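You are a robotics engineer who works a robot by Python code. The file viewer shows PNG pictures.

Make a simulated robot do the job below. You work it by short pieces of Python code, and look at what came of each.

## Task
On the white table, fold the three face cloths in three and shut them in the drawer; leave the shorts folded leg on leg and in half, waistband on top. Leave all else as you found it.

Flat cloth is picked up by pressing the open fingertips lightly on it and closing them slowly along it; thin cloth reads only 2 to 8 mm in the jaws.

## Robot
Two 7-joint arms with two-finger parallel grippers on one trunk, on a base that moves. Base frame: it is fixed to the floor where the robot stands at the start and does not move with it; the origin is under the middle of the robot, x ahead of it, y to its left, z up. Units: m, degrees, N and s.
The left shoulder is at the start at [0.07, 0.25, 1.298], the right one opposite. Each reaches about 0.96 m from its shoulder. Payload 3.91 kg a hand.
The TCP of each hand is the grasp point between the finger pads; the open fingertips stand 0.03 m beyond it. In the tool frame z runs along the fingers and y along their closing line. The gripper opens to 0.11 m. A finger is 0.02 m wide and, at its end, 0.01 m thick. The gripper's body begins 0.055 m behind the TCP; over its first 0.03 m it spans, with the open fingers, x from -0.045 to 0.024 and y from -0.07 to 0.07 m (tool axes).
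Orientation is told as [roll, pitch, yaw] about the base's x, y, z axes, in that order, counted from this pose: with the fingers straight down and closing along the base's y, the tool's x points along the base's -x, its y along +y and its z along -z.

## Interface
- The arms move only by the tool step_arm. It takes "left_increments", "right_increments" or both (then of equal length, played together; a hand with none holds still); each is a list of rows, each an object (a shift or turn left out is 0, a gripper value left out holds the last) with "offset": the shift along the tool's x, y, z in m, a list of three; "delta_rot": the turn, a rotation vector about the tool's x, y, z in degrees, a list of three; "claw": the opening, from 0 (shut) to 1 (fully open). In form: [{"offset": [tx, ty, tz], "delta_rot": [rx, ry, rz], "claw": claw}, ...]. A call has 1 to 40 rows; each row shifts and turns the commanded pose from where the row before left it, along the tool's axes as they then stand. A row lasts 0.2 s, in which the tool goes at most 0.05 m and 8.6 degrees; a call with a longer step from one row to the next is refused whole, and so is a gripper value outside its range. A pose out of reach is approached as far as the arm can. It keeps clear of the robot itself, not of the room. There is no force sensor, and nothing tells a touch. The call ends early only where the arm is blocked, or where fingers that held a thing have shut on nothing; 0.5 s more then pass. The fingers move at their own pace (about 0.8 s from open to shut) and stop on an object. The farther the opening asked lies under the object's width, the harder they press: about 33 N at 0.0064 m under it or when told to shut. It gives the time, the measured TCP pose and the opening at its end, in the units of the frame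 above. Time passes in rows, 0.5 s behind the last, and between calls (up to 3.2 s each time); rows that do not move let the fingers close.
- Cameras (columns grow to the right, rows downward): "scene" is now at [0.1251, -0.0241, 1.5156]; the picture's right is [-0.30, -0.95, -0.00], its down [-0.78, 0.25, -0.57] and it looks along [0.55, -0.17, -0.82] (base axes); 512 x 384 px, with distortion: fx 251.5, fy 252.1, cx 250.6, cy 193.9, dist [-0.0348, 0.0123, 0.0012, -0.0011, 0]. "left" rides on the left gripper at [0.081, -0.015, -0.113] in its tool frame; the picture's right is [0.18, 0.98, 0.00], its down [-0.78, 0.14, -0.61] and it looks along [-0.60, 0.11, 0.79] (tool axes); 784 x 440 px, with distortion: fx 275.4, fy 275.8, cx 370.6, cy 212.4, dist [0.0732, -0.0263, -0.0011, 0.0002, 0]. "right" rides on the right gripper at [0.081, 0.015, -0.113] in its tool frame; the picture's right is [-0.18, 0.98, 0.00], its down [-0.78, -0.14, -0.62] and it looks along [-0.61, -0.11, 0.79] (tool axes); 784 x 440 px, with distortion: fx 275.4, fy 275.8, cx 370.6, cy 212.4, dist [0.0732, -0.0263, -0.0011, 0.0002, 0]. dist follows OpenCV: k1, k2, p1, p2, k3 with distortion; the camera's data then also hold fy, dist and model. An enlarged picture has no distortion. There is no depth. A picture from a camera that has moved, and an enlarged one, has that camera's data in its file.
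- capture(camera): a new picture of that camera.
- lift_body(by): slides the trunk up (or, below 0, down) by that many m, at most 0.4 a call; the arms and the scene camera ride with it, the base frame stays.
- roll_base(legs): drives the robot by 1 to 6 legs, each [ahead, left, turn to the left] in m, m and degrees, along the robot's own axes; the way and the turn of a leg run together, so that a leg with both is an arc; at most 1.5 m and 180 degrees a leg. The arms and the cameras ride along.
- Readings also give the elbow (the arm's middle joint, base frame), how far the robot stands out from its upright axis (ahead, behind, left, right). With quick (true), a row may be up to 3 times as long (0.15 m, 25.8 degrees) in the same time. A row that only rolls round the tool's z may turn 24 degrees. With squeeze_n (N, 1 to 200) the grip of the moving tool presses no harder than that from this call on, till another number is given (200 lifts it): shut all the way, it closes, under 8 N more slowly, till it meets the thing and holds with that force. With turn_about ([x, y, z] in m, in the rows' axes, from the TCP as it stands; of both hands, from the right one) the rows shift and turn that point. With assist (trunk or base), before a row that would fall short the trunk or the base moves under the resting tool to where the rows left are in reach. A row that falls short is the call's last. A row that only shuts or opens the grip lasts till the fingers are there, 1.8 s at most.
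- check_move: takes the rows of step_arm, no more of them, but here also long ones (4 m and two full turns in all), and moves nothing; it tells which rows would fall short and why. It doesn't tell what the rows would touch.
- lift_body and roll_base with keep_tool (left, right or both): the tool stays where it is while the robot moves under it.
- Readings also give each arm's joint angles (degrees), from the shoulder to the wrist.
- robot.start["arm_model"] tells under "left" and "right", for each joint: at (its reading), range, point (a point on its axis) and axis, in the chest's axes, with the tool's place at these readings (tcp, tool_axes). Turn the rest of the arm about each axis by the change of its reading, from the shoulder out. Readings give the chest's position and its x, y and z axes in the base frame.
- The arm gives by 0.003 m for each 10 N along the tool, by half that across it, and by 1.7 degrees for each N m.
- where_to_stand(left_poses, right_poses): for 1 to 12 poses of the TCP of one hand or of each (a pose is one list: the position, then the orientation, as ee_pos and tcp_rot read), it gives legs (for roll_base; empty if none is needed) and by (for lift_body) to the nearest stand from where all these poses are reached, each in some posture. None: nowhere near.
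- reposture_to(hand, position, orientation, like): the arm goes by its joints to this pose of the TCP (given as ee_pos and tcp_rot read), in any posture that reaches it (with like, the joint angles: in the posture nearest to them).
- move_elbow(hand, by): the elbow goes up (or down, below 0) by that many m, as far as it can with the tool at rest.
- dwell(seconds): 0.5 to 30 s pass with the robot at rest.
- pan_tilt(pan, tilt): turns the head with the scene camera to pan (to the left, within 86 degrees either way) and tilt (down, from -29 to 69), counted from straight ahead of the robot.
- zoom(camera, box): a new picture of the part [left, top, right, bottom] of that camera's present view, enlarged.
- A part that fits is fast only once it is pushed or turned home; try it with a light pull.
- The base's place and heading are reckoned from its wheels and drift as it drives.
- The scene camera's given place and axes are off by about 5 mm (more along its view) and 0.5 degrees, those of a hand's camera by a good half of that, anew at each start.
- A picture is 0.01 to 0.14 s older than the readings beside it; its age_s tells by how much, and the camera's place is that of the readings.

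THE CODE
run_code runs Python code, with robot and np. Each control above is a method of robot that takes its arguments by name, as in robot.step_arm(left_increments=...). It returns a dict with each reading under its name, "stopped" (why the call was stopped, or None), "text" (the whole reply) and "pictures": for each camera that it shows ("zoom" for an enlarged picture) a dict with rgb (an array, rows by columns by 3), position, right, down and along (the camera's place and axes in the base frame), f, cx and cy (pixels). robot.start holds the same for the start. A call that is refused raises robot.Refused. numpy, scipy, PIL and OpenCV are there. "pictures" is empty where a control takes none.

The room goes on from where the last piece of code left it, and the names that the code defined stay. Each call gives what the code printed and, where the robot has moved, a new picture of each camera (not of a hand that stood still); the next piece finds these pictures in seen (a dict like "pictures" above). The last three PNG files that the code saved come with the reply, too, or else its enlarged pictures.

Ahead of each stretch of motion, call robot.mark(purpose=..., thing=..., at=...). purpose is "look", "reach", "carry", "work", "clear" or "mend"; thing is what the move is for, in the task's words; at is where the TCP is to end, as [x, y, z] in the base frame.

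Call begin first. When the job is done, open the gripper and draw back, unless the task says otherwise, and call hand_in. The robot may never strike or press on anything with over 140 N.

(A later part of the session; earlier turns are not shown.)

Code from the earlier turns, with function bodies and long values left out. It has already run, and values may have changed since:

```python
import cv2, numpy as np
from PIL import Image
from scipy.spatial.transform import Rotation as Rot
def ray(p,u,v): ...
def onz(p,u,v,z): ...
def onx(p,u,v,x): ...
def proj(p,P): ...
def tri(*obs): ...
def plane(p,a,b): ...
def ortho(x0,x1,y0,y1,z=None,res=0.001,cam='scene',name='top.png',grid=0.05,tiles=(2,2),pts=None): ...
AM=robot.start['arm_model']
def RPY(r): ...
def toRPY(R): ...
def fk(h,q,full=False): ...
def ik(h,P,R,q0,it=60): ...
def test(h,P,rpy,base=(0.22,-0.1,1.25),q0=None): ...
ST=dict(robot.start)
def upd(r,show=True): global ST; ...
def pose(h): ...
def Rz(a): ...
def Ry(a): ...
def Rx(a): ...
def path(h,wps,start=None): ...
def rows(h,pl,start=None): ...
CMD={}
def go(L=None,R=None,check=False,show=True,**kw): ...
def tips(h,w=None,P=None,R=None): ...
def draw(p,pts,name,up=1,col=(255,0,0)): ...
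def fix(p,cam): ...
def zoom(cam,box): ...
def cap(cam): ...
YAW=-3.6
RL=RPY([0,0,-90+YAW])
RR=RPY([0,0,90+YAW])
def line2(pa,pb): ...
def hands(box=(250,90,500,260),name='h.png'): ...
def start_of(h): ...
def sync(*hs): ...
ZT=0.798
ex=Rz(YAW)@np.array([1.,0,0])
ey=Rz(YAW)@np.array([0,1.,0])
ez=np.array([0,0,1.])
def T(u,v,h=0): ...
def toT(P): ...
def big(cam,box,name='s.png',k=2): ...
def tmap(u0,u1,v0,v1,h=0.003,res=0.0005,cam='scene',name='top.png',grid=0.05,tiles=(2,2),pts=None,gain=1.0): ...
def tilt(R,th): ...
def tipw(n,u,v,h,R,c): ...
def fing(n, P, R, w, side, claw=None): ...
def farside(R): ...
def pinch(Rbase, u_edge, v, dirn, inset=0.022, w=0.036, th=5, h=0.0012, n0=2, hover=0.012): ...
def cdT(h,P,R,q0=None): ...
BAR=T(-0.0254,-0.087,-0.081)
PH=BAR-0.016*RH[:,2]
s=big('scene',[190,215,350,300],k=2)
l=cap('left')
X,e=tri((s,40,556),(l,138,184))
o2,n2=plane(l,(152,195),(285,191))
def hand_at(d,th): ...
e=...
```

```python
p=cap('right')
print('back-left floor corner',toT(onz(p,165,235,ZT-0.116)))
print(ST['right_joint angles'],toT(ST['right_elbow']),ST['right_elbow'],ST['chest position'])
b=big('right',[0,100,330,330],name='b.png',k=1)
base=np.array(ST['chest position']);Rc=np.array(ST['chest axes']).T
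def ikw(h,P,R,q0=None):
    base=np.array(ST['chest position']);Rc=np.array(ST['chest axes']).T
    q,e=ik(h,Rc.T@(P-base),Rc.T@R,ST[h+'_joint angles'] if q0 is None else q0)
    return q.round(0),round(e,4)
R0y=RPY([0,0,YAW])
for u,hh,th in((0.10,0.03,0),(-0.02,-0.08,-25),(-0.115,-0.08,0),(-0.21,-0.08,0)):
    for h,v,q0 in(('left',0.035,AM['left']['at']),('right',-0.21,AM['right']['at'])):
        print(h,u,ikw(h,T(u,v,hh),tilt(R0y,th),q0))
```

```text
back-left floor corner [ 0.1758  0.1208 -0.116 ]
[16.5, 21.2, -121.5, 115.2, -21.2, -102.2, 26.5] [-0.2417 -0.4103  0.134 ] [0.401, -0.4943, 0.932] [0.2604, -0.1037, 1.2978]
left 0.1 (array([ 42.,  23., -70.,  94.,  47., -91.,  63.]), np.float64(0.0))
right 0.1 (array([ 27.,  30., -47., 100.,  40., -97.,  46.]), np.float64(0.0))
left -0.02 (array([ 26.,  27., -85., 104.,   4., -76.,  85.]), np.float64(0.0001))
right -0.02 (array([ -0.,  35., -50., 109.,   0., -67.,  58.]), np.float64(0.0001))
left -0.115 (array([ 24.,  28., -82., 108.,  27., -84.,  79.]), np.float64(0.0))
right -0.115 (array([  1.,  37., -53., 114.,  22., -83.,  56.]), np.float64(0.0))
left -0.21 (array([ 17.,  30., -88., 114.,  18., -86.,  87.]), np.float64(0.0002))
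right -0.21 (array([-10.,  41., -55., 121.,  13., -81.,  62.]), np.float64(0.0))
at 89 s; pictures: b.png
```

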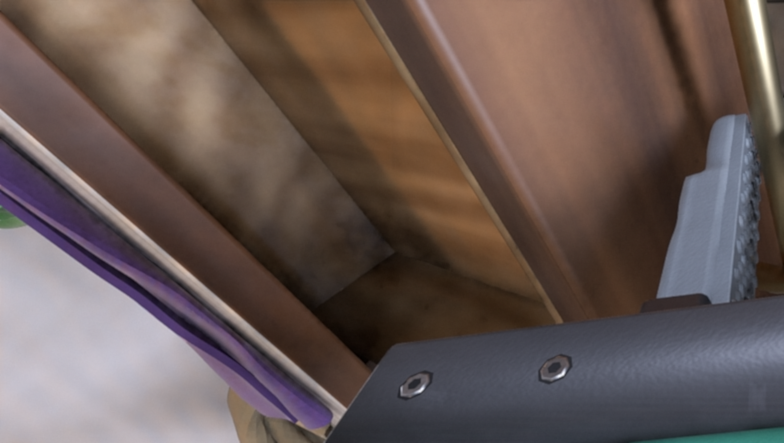

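```python
P,R=hand_at(0.315,-24)
r=go(None,[(2,P,R,0)],show=False)
e=(pose('right')[0]-CMD['right'][0]);print(r['stopped'],e@ex,e@ez,ST['right_tcp_rot'])
Pm,Rm=pose('right');BAR_OPEN=Pm+0.016*Rm[:,2];print(toT(BAR_OPEN))
# pre-grasp poses at the strip's ends
RY=RPY([0,0,YAW])
def lean(R,a): return Rot.from_rotvec(ex*np.radians(a)).as_matrix()@R
print(lean(RY,-14)[:,2]@ey)
Rw=[(2,Pm,R,0.28),(3,Pm-0.075*R[:,2],R,0.28),(4,T(-0.24,-0.11,0.08),Rz(-30)@tilt(RR,-10),0.36),(8,T(0.108,-0.135,0.085),lean(RY,14),0.38)]
Lw=[(5,None,None,None),(12,T(0.098,0.135,0.085),lean(RY,-14),0.38)]
c=go(Lw,Rw,check=True)
```

```text
None 0.0029332964920093054 0.0035832726777182966 [-24.7, 0.4, 86.7]
[-0.3373 -0.0861 -0.0763]
-0.24192189559966776
maxstep 0.049 8.3 right hand would fall short: row 4, 5 (row 4: the arm would meet the robot's body; short by 0.027 m and 0.0 degrees; another posture of the arm reaches the last pose; with assist the robot looks for a place from which the rows are in reach)
at 90 s; pictures: scene, right
```

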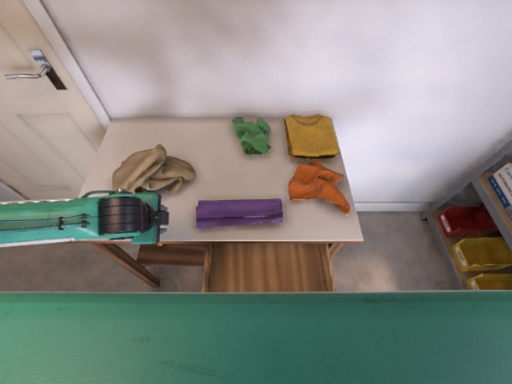

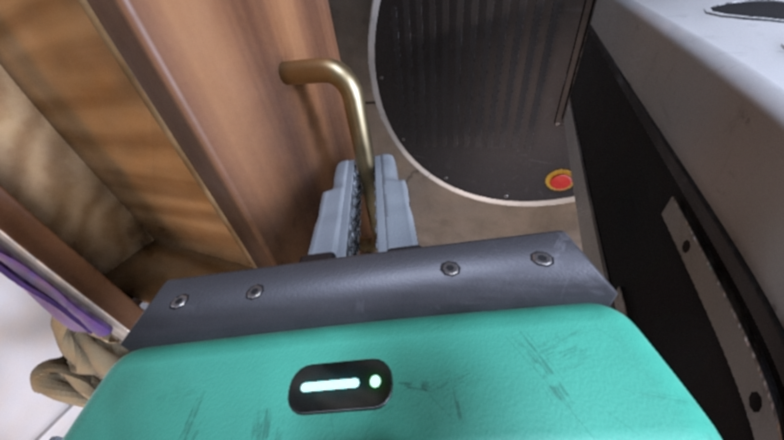

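```python
RLe,RRe=lean(RY,-13),lean(RY,13)
Rw=[(2,Pm,R,0.2),(3,Pm+0.085*ez-0.010*ex,tilt(RR,-17),0.2),(4,T(-0.245,-0.11,0.09),Rz(-28)@tilt(RR,-8),0.3),(9,T(0.108,-0.132,0.078),RRe,0.40)]
Lw=[(5,None,None,None),(13,T(0.097,0.130,0.078),RLe,0.40)]
c=go(Lw,Rw,check=True)
if 'every row' in c['text']:
    robot.mark(purpose='reach',thing='purple face cloth',at=list(Rw[-1][1]))
    r=go(Lw,Rw)
    a,b=hands((170,30,590,270))
```

```text
maxstep 0.047 7.4 right hand would fall short: row 8, 9, 10, 11, 12, 13, 14, 15, 16, 17 (row 8: the arm would meet the robot's body; short by 0.034 m and 6.0 degrees; another posture of the arm reaches the last pose; with assist the robot looks for a place from which the rows are in reach)
at 90 s; pictures: scene
```

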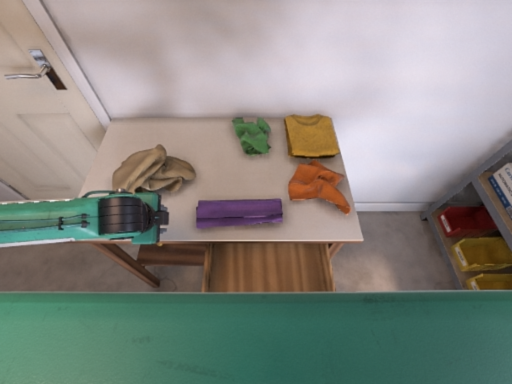

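```python
Rw=[(2,Pm,R,0.2),(3,Pm+0.075*ez-0.010*ex,tilt(RR,-17),0.2),(4,T(-0.21,-0.11,0.035),Rz(-12)@tilt(RR,-8),0.3),(5,T(-0.06,-0.13,0.08),Rz(-50)@RR,0.36),(6,T(0.108,-0.132,0.078),RRe,0.40)]
Lw=[(7,None,None,None),(13,T(0.097,0.130,0.078),RLe,0.40)]
c=go(Lw,Rw,check=True)
for P,Rr,cc in path('right',Rw,CMD['right']): print(toT(P+0.03*Rr[:,2]),end='')
if 'every row' in c['text']:
    robot.mark(purpose='reach',thing='purple face cloth',at=list(Rw[-1][1]))
    r=go(Lw,Rw)
    a,b=hands((170,30,590,270))
```

```text
maxstep 0.048 7.8 every row is in reach
[-0.3324 -0.0864 -0.0918][-0.3318 -0.0861 -0.0892][-0.3355 -0.0859 -0.0709][-0.3415 -0.086  -0.038 ][-0.3452 -0.0861 -0.0155][-0.33   -0.0892 -0.0085][-0.2919 -0.0962 -0.0039][-0.2457 -0.1043  0.    ][-0.2059 -0.1109  0.0053][-0.1748 -0.1159  0.0142][-0.1451 -0.1208  0.0258][-0.1163 -0.125   0.0374][-0.0881 -0.1282  0.0464][-0.06 -0.13  0.05][-0.0315 -0.1302  0.05  ][-0.0032 -0.1302  0.05  ][ 0.0249 -0.1298  0.0499][ 0.0529 -0.129   0.0498][ 0.0806 -0.1275  0.0494][ 0.108  -0.1253  0.0488]stopped: None | t 94.4
  left [0.7738, 0.0241, 0.8754] [-13.2, 0.4, -3.9] w 0.0445 q [48.6, 43.5, -73.0, 105.8, 65.7, -74.5, 57.6]
  right [0.768, -0.2388, 0.8763] [13.1, 0.3, -3.7] w 0.0444 q [30.7, 25.9, -46.9, 102.5, 49.1, -93.8, 50.7]
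  err left [ 0.0008  0.0004 -0.0006]
  err right [ 0.0005 -0.0003  0.0003]
at 94 s; pictures: scene, right, left, h.png
```

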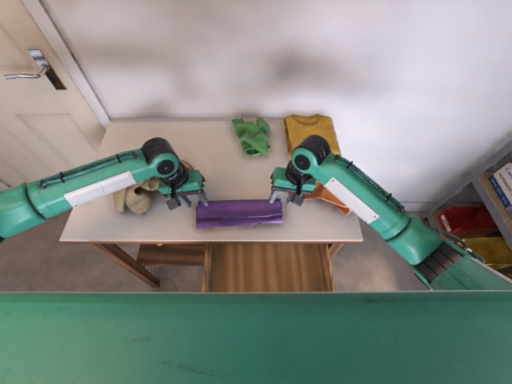

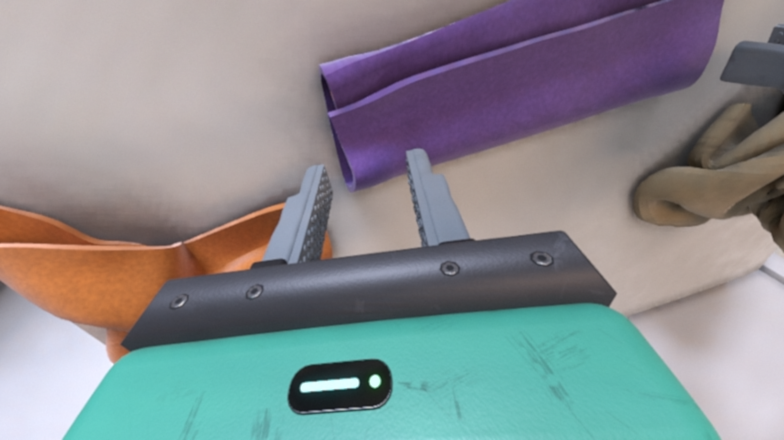

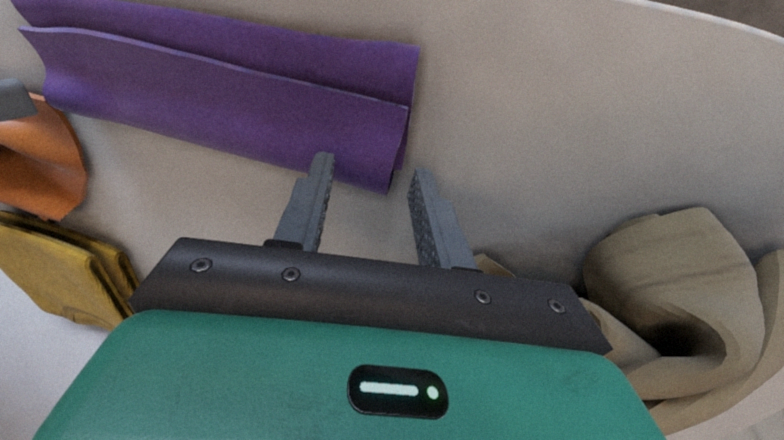

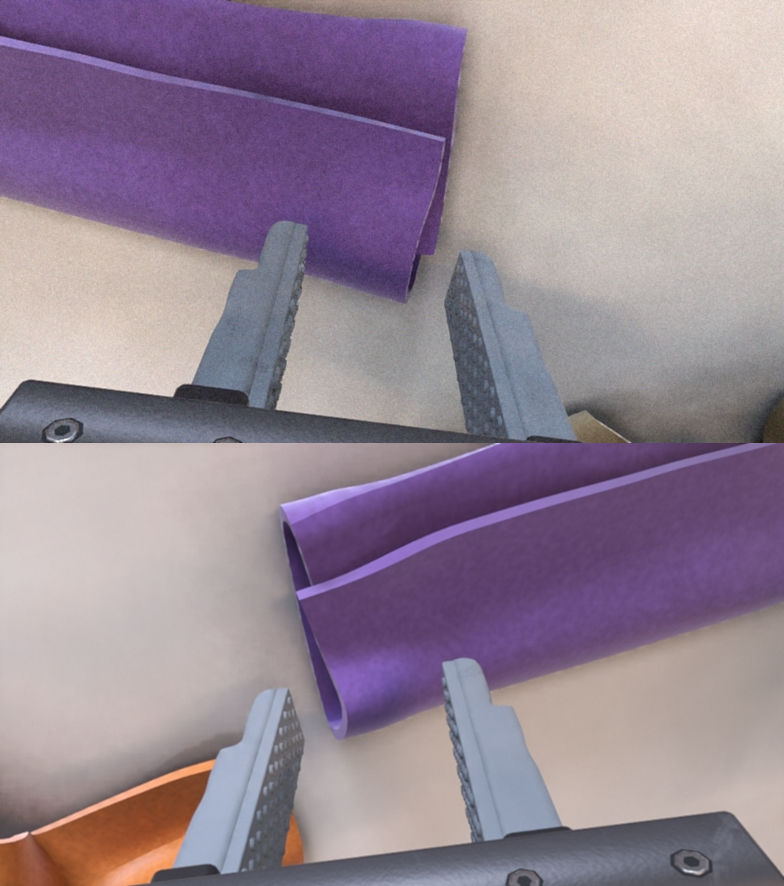

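```python
print(toT(onz(a,466,29,0.803)),toT(onz(a,436,254,0.805)),toT(onz(b,283,505-443,0.81)),toT(onz(b,340,738-443,0.81)))
def endpinch(h,u,vin,w=0.044,a=13,hin=0.0055):
    sg=1 if h=='left' else -1
    R=lean(RY,-a*sg);s=-sg   # inner finger: tool -y for the left hand
    sa=np.sin(np.radians(a));h0=max(w*sa-0.001,hin);w1=(hin+0.001)/sa
    return [fing(2,T(u,vin,h0+0.014),R,w,s),fing(2,T(u,vin,h0),R,w,s),fing(3,T(u,vin,hin),R,w1,s),fing(4,T(u,vin,hin),R,0.010,s,0),(1,None,None,0)]
Lw=endpinch('left',0.095,0.102);Rw=endpinch('right',0.105,-0.104,hin=0.006)
r=go(Lw,Rw)
a,b=hands((170,30,590,270))
```

```text
[0.0347 0.13   0.005 ] [0.1096 0.1395 0.007 ] [ 0.0555 -0.132   0.012 ] [ 0.1411 -0.1335  0.012 ]
stopped: None | t 96.9
  left [0.7705, 0.0088, 0.835] [-13.3, -0.1, -3.7] w 0.0071 q [45.6, 40.2, -74.2, 101.7, 61.8, -71.3, 57.3]
  right [0.7669, -0.2237, 0.838] [13.2, -0.1, -3.5] w 0.0066 q [29.0, 23.8, -48.9, 98.1, 45.8, -89.4, 49.1]
  err left [0.0006 0.0014 0.0034]
  err right [ 0.0014 -0.0017  0.0059]
at 97 s; pictures: scene, right, left, h.png
```

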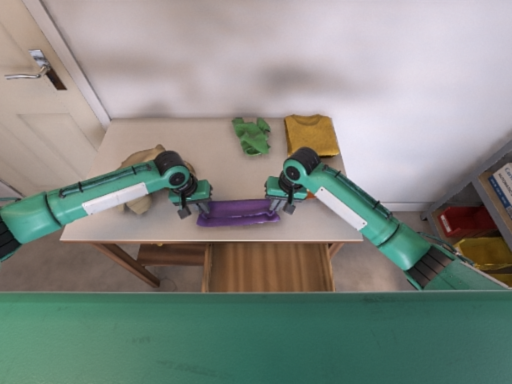

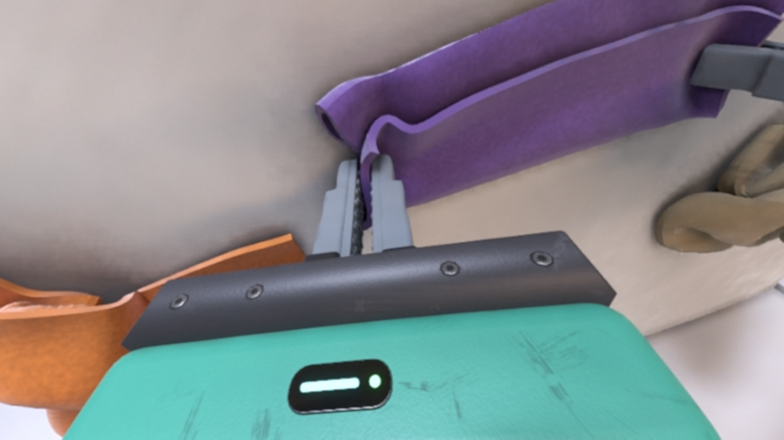

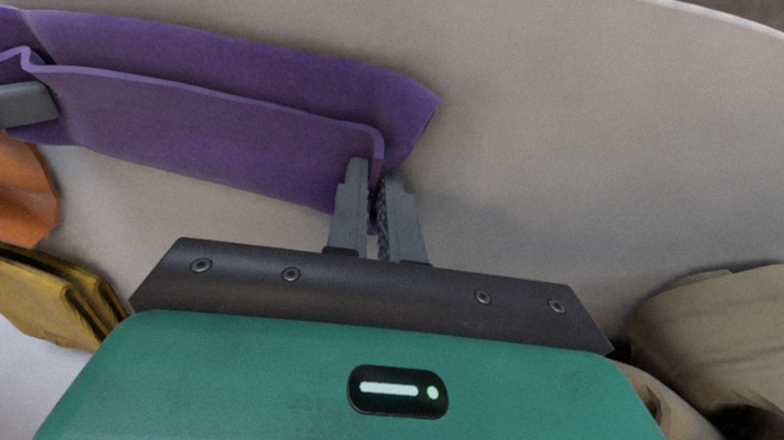

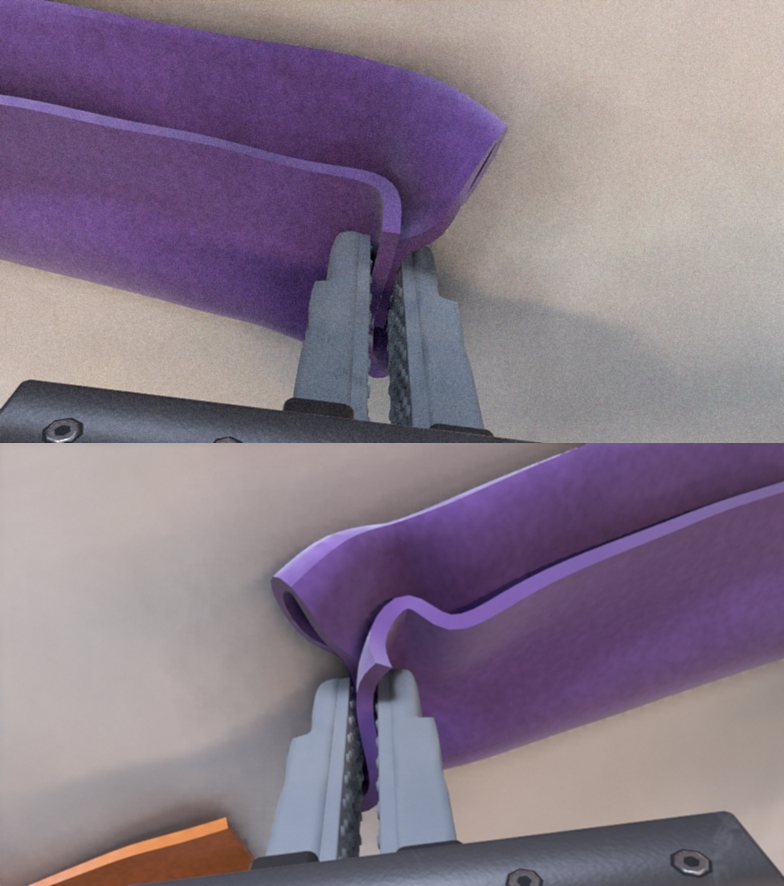

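```python
robot.mark(purpose='carry',thing='purple face cloth',at=list(T(-0.04,0.03,-0.08)))
Lw=[tipw(2,0.095,0.107,0.02,lean(RY,-13),0),tipw(3,0.085,0.105,0.05,lean(RY,-10),0)]
Rw=[tipw(2,0.105,-0.109,0.02,lean(RY,13),0),tipw(3,0.092,-0.113,0.05,lean(RY,10),0)]
r=go(Lw,Rw)
a,b=hands((130,0,630,280))
s=big('scene',[180,170,300,260])
```

```text
stopped: None | t 98.3
  left [0.7596, 0.0052, 0.8771] [-10.1, 0.1, -4.0] w 0.0057 q [49.2, 40.9, -74.8, 107.7, 62.1, -77.9, 62.5]
  right [0.7525, -0.2248, 0.8782] [10.2, -0.1, -3.5] w 0.0064 q [30.5, 24.5, -49.0, 104.6, 45.7, -96.6, 53.8]
  err left [-0.0002  0.0005 -0.0004]
  err right [ 0.0001 -0.001   0.0007]
at 99 s; pictures: scene, right, left, h.png, s.png
```

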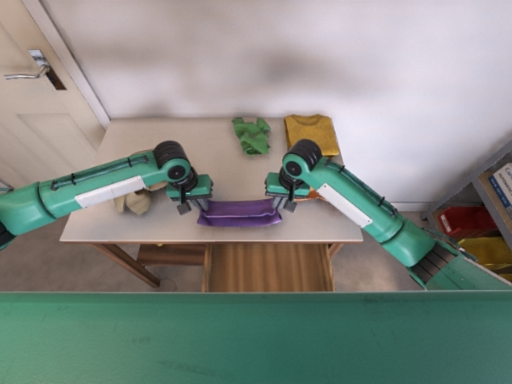

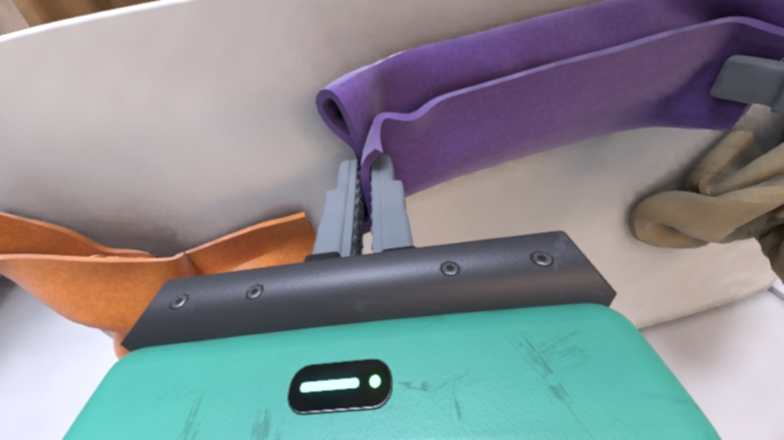

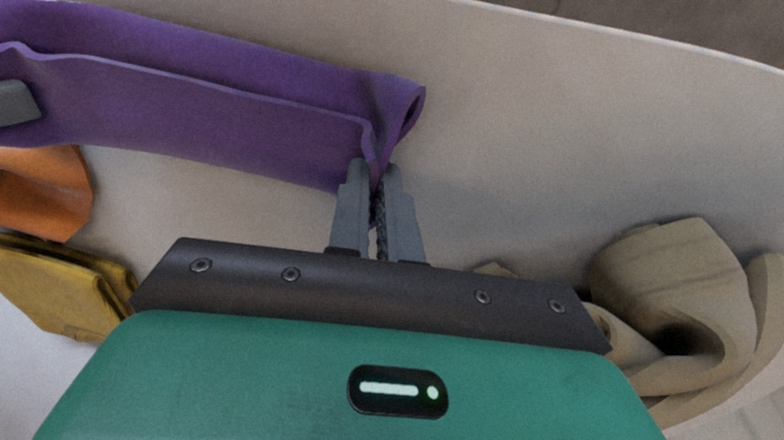

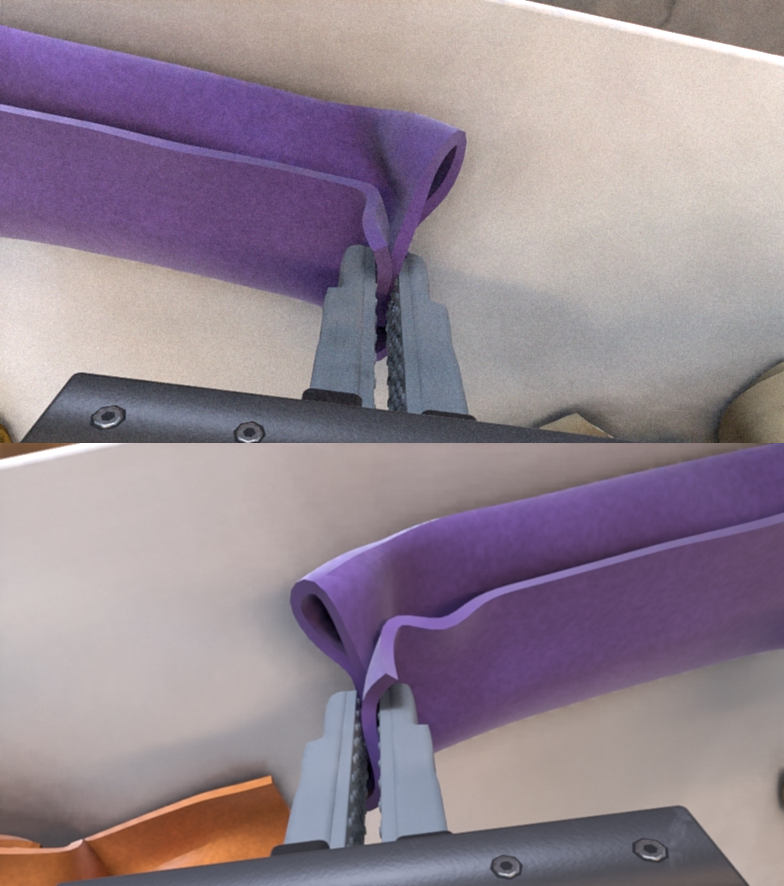

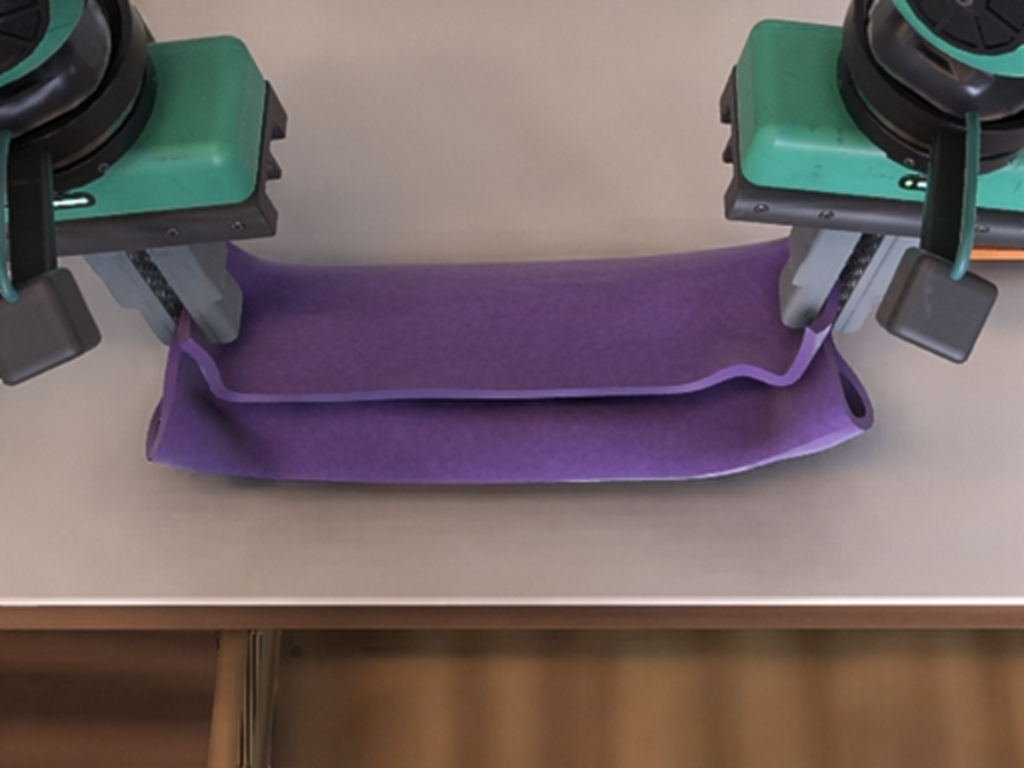

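```python
VC=-0.088
def carry(pts,half,du=(0,0)):
    L=[tipw(n,u+du[0],vc+half,h,tilt(lean(RY,-a),th),0) for n,u,vc,h,a,th in pts]
    R=[tipw(n,u+du[1],vc-half,h,tilt(lean(RY,a),th),0) for n,u,vc,h,a,th in pts]
    return L,R
Lw,Rw=carry([(3,0.04,-0.03,0.065,8,-3),(5,-0.07,VC,0.045,4,-8),(5,-0.068,VC,-0.06,0,-15),(4,-0.032,VC,-0.100,0,-18)],0.114,du=(0.001,-0.001))
c=go(Lw,Rw,check=True)
if 'every row' in c['text']:
    r=go(Lw,Rw)
    s=big('scene',[190,205,350,300])
```

```text
maxstep 0.033 1.6 every row is in reach
stopped: None | t 102.4
  left [0.6279, -0.0734, 0.7282] [-0.7, -17.7, -3.7] w 0.0056 q [35.4, 27.3, -94.7, 106.2, 15.8, -77.3, 90.9]
  right [0.612, -0.2987, 0.7294] [0.6, -17.7, -3.6] w 0.0064 q [7.5, 38.7, -60.0, 112.7, 9.4, -73.3, 64.2]
  err left [-0.0015 -0.0019  0.0017]
  err right [-0.0011  0.0002  0.0029]
at 102 s; pictures: scene, right, left, s.png
```

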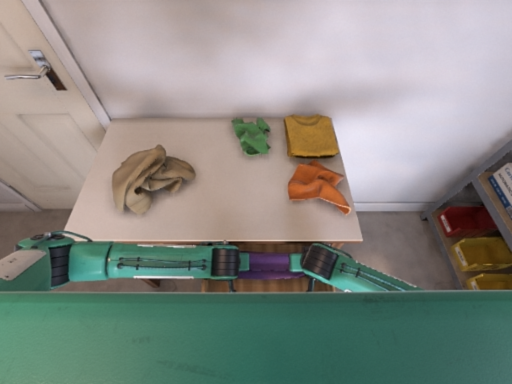

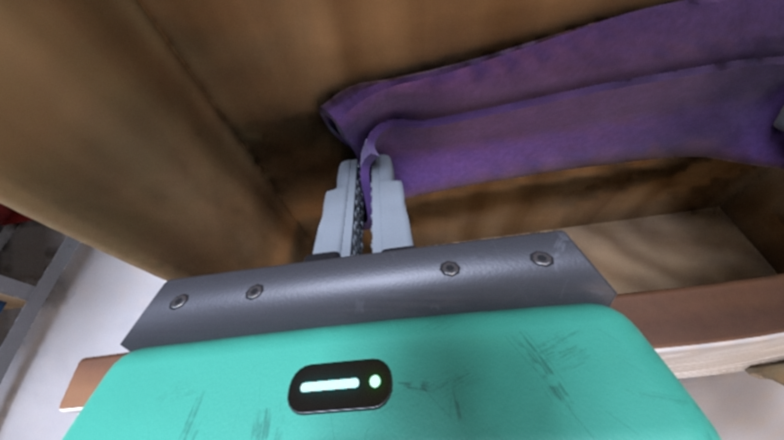

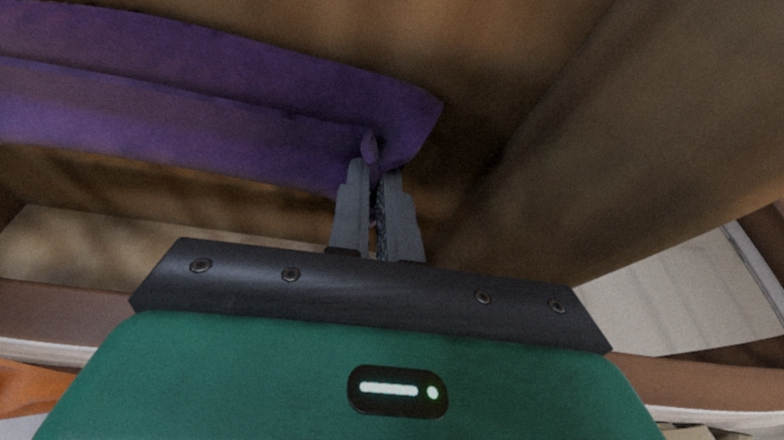

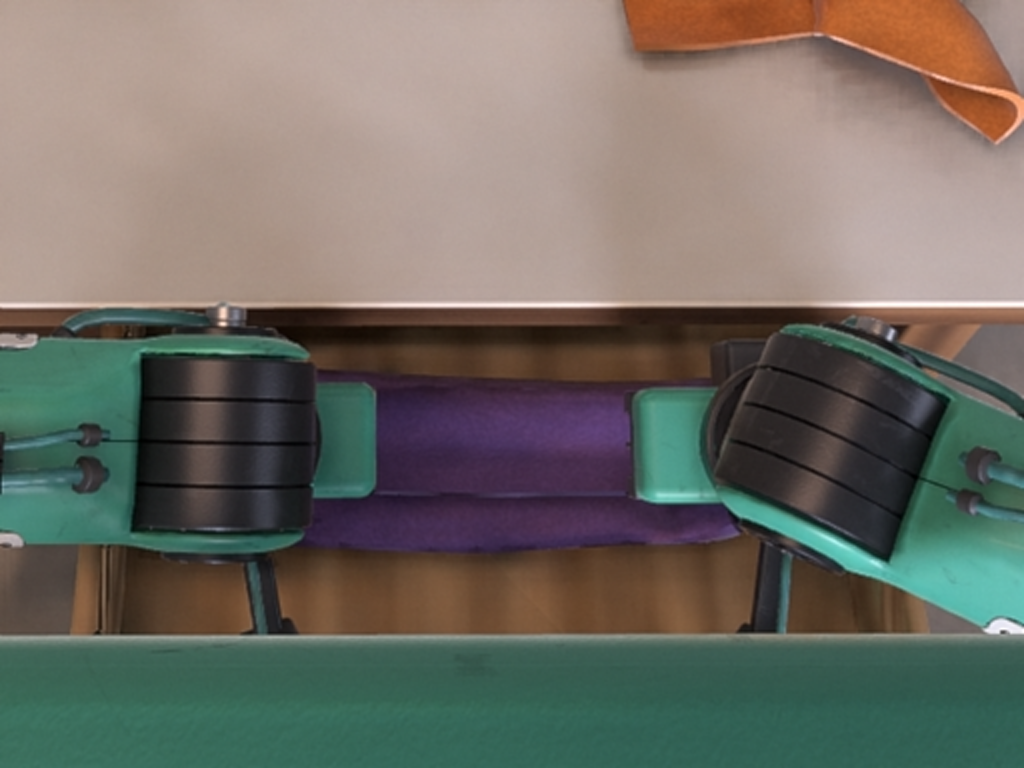

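```python
def release(u,th,h0=-0.100,half=0.114):
    R=tilt(RY,th);out=[]
    for sg in(1,-1):
        out.append([tipw(2,u,VC+sg*(half+0.006),h0+0.008,R,0.2),tipw(2,u-0.002,VC+sg*(half+0.022),h0+0.020,R,0.26),tipw(4,u-0.03,VC+sg*(half+0.025),0.03,tilt(RY,th*0.6),0.35)])
    return out
Lw,Rw=release(-0.032,-18)
robot.mark(purpose='clear',thing='purple face cloth',at=list(Lw[-1][1]))
r=go(Lw,Rw)
s=big('scene',[190,205,350,300])
```

```text
stopped: None | t 105.5
  left [0.604, -0.0434, 0.8576] [-0.2, -10.8, -3.9] w 0.0386 q [41.8, 33.7, -89.0, 126.6, 31.5, -92.6, 90.6]
  right [0.5868, -0.3228, 0.8584] [0.0, -10.7, -3.6] w 0.0393 q [11.4, 45.9, -54.0, 132.3, 25.5, -92.5, 64.2]
  err left [0.0003 0.0015 0.0001]
  err right [ 0.0005 -0.0005  0.0009]
at 106 s; pictures: scene, right, left, s.png
```

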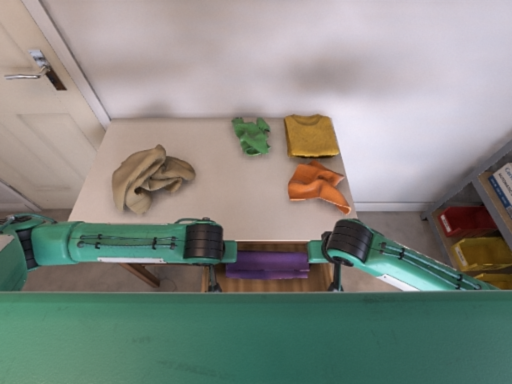

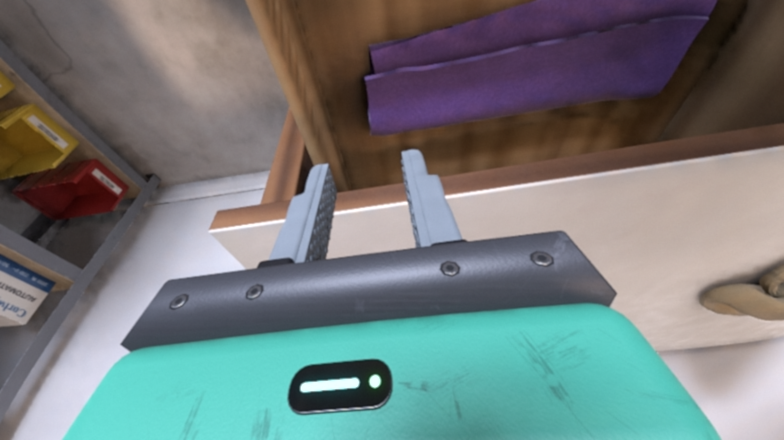

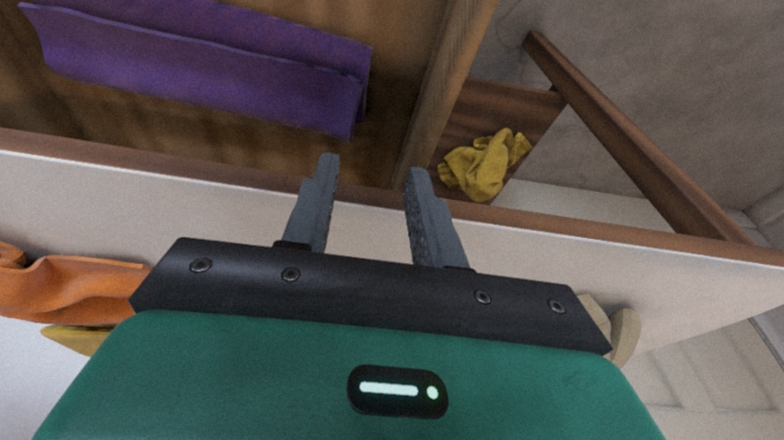

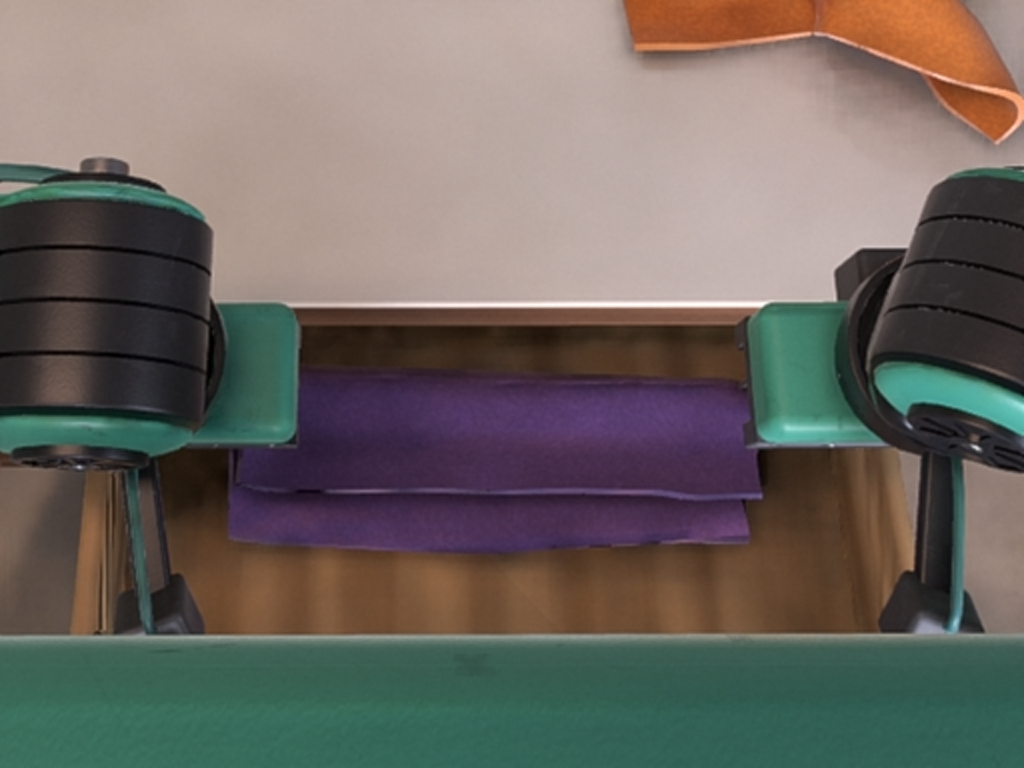

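```python
print('purple in drawer',[toT(onz(s,*uv,ZT-0.108)).round(3) for uv in((229,538),(749,542),(745,381),(300,367),(490,552))])
s=big('scene',[280,150,364,213])
m=tmap(0.0,0.62,-0.42,0.10,res=0.0006,h=0.004)
```

```text
purple in drawer [array([-0.08 ,  0.043, -0.108]), array([-0.083, -0.219, -0.108]), array([ 0.001, -0.228, -0.108]), array([ 0.009,  0.009, -0.108]), array([-0.087, -0.089, -0.108])]
at 106 s; pictures: s.png, top.png
```

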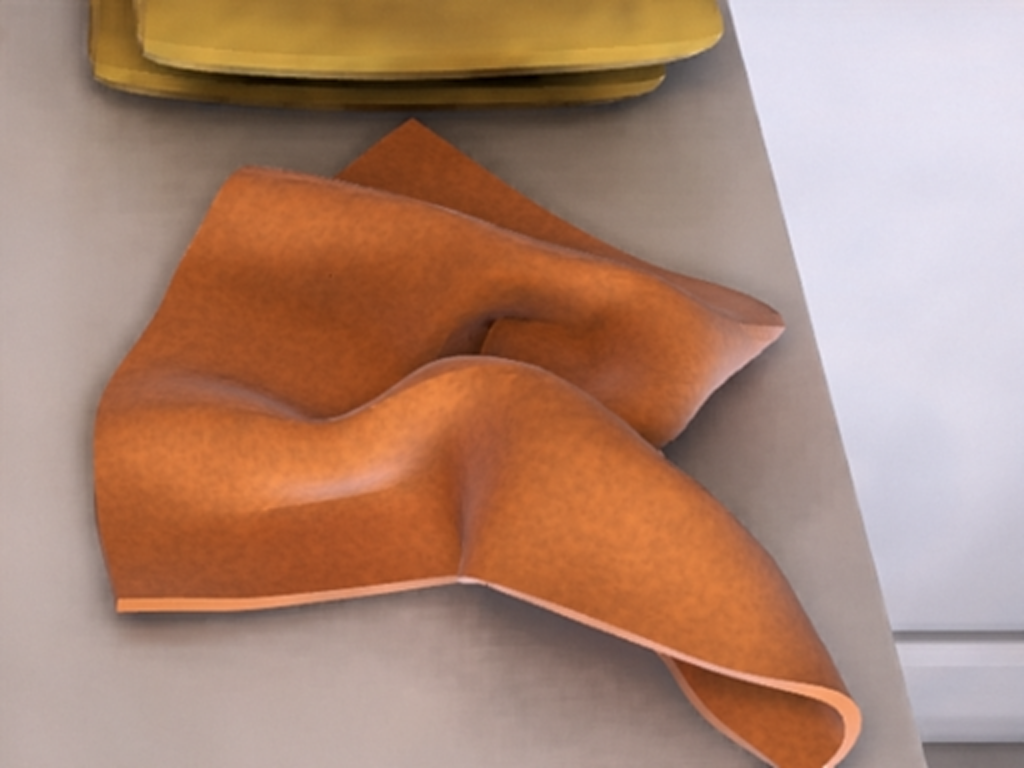

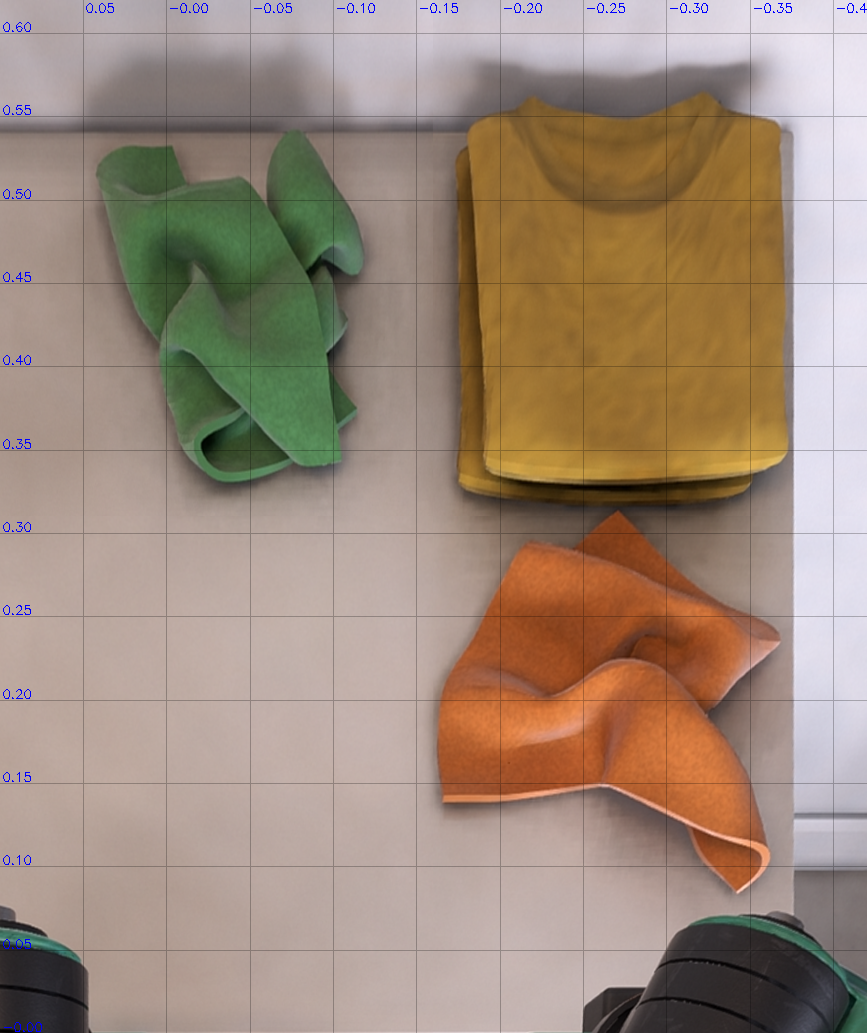

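```python
Lw=[tipw(5,0.0,-0.02,0.075,Rz(-35)@RY,0.33),tipw(8,0.140,-0.177,0.040,tilt(RL,-3),0.34)]
Rw=[tipw(5,-0.05,-0.32,0.075,Rz(35)@RY,0.33),tipw(8,0.0,-0.42,0.10,RR,0.34)]
c=go(Lw,Rw,check=True)
if 'every row' in c['text']:
    robot.mark(purpose='reach',thing='orange face cloth',at=list(T(0.155,-0.177,0.03)))
    r=go(Lw,Rw)
    a=big('left',[230,40,530,260],k=1)
```

```text
maxstep 0.032 7.3 every row is in reach
stopped: None | t 108.7
  left [0.7948, -0.2839, 0.8684] [2.7, -0.3, -94.0] w 0.0357 q [65.1, -3.4, -93.1, 70.1, 64.1, -79.3, -13.7]
  right [0.6419, -0.5198, 0.9291] [0.3, 0.1, 86.7] w 0.0364 q [27.6, 74.4, -50.8, 122.7, 66.0, -79.7, -45.3]
  err left [-0.0002  0.0014  0.0004]
  err right [ 0.0003 -0.0006  0.0011]
at 109 s; pictures: scene, right, left, s.png
```

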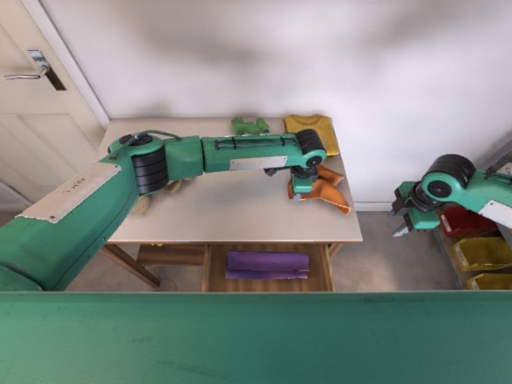

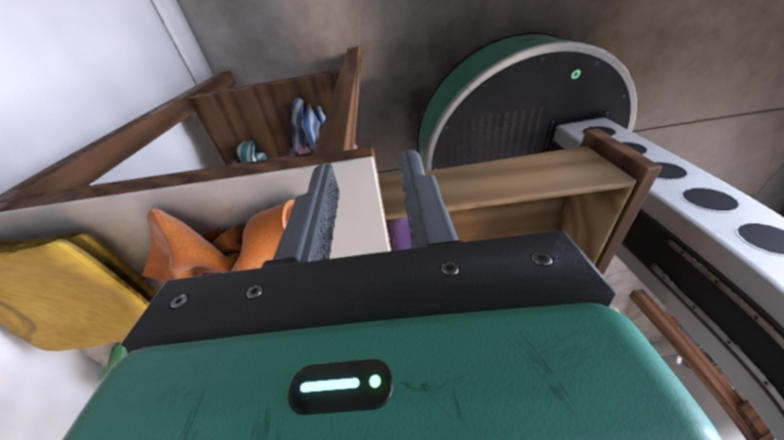

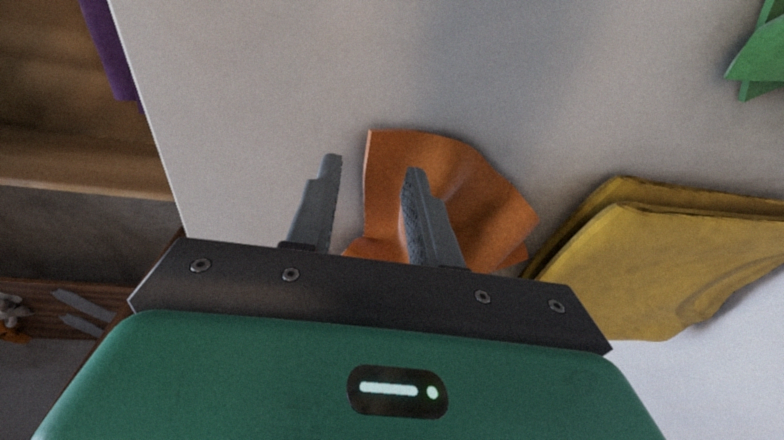

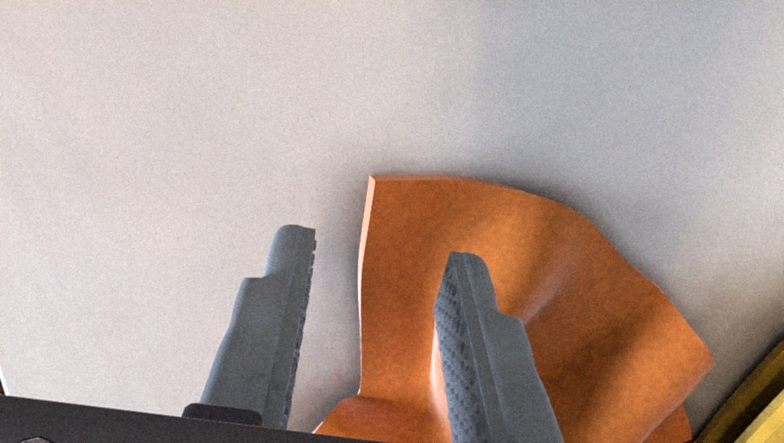

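```python
X,e=tri((s,118,605),(a,371,178));A=toT(X);print(A,e)
def pinch(Rbase,u_edge,v,dirn,inset=0.022,w=0.034,th=3,h=-0.0008,n0=2,hover=0.012):
    R=tilt(Rbase,th*dirn);s=-dirn*farside(R);u=u_edge-dirn*inset
    return [fing(n0,T(u,v,hover),R,w,s),fing(2,T(u,v,h),R,w,s),fing(6,T(u,v,h+0.001),R,0.004,s,0),(1,None,None,0)]
Lw=pinch(RL,A[0],A[1]-0.012,-1,inset=0.021)
r=go(Lw,None)
a=big('left',[250,90,500,260],k=1)
```

```text
[ 0.1375 -0.1638  0.0075] [0.0019304857906129065, 0.0019304857906130204]
stopped: None | t 111.0
  left [0.8099, -0.2853, 0.8288] [2.8, -0.2, -94.0] w 0.005 q [62.2, -5.5, -93.7, 62.2, 62.7, -75.7, -18.1]
  right [0.6426, -0.5204, 0.9289] [0.3, 0.0, 86.5] w 0.0364 q [27.7, 74.3, -50.8, 122.5, 66.0, -79.8, -45.2]
  err left [-0.0017 -0.0001  0.0007]
at 111 s; pictures: scene, left, s.png
```

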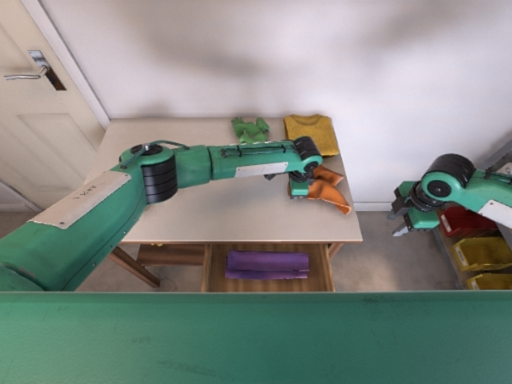

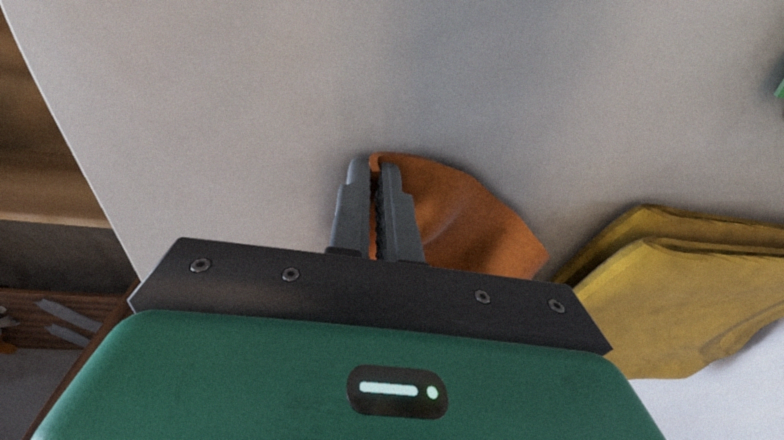

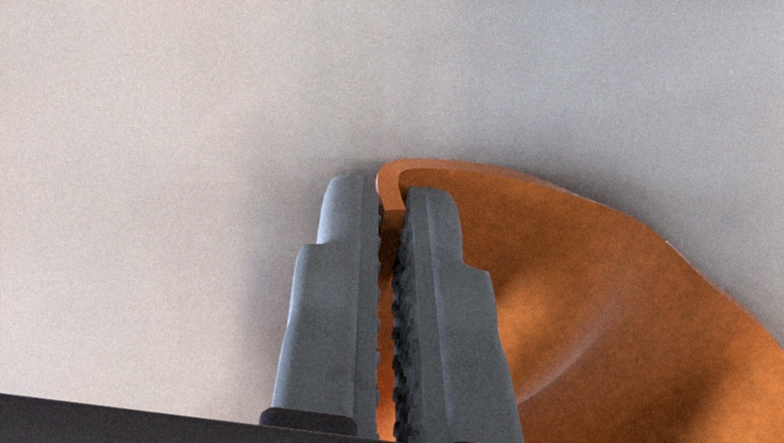

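```python
Lw=[tipw(3,0.135,-0.165,0.07,RL,0),tipw(4,0.125,-0.11,0.18,RL,0),tipw(5,0.14,-0.01,0.27,RL,0)]
robot.mark(purpose='work',thing='orange face cloth',at=list(Lw[-1][1]))
r=go(Lw,None)
s=big('scene',[200,120,360,240])
```

```text
stopped: None | t 113.9
  left [0.807, -0.1181, 1.0979] [-0.2, -0.3, -94.0] w 0.0027 q [80.2, 21.2, -79.2, 99.8, 82.3, -98.3, -13.3]
  right [0.6427, -0.5203, 0.9289] [0.3, 0.0, 86.5] w 0.0364 q [27.6, 74.4, -50.8, 122.5, 66.1, -79.6, -45.4]
  err left [-0.0001  0.0007 -0.0001]
at 114 s; pictures: scene, left, s.png
```

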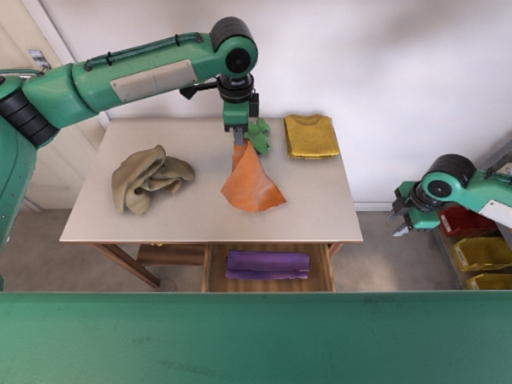

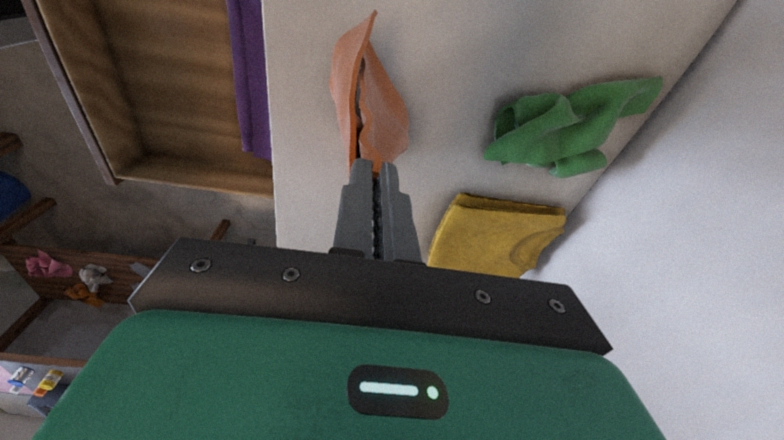

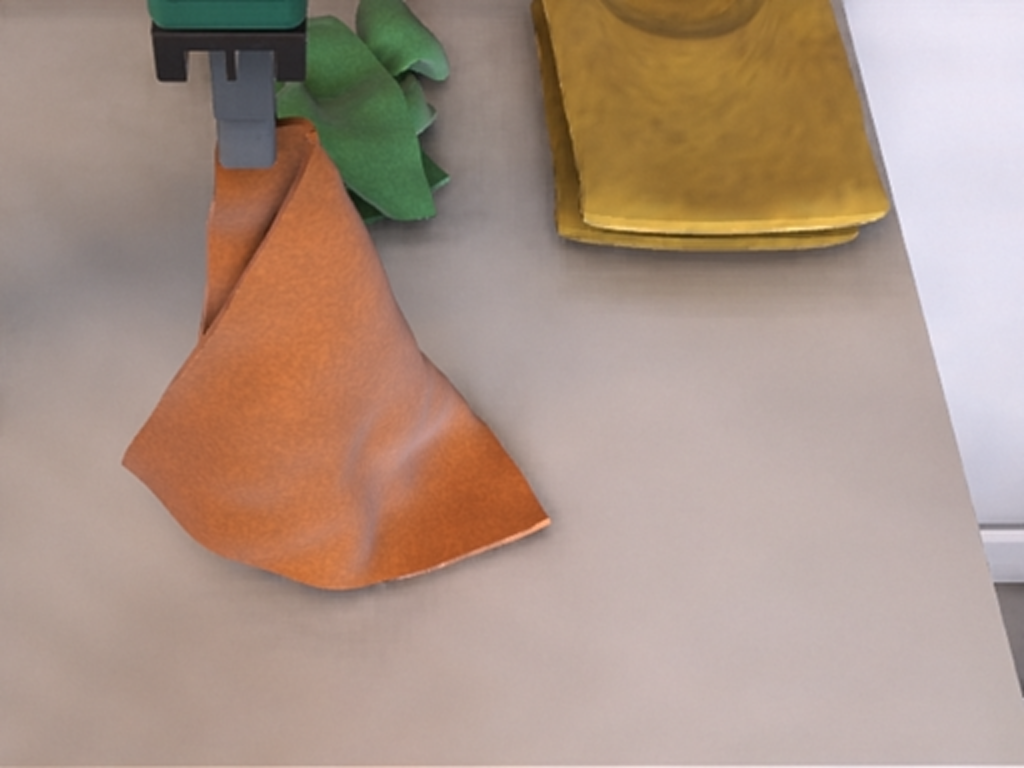

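```python
p=cap('left');print('B',toT(tri((s,122,462),(p,376,11))[0]),'D',toT(onz(s,550,520,ZT+0.004)))
Lw=[tipw(3,0.185,0.025,0.20,RL,0),tipw(3,0.25,0.06,0.115,RL,0),tipw(3,0.30,0.085,0.04,tilt(RL,-12),0)]
Rw=[tipw(9,0.09,-0.20,0.07,RR,0.32)]
c=go(Lw,Rw,check=True)
if 'every row' in c['text']:
    r=go(Lw,Rw)
    m=tmap(-0.03,0.40,-0.22,0.22)
```

```text
B [0.1317 0.0581 0.0662] D [ 0.1355 -0.1556  0.004 ]
maxstep 0.039 4.0 every row is in reach
stopped: None | t 118.8
  left [0.9657, -0.0333, 0.8661] [11.8, -0.3, -93.9] w 0.0027 q [65.7, 22.0, -86.8, 70.6, 60.9, -69.3, -37.3]
  right [0.7457, -0.3065, 0.8991] [0.2, 0.0, 86.4] w 0.0364 q [41.2, 37.2, -60.6, 108.9, 53.4, -97.2, -30.8]
  err left [-0.0008  0.0003 -0.0012]
  err right [ 0.0004 -0.0012  0.0011]
at 119 s; pictures: scene, right, left, top.png
```

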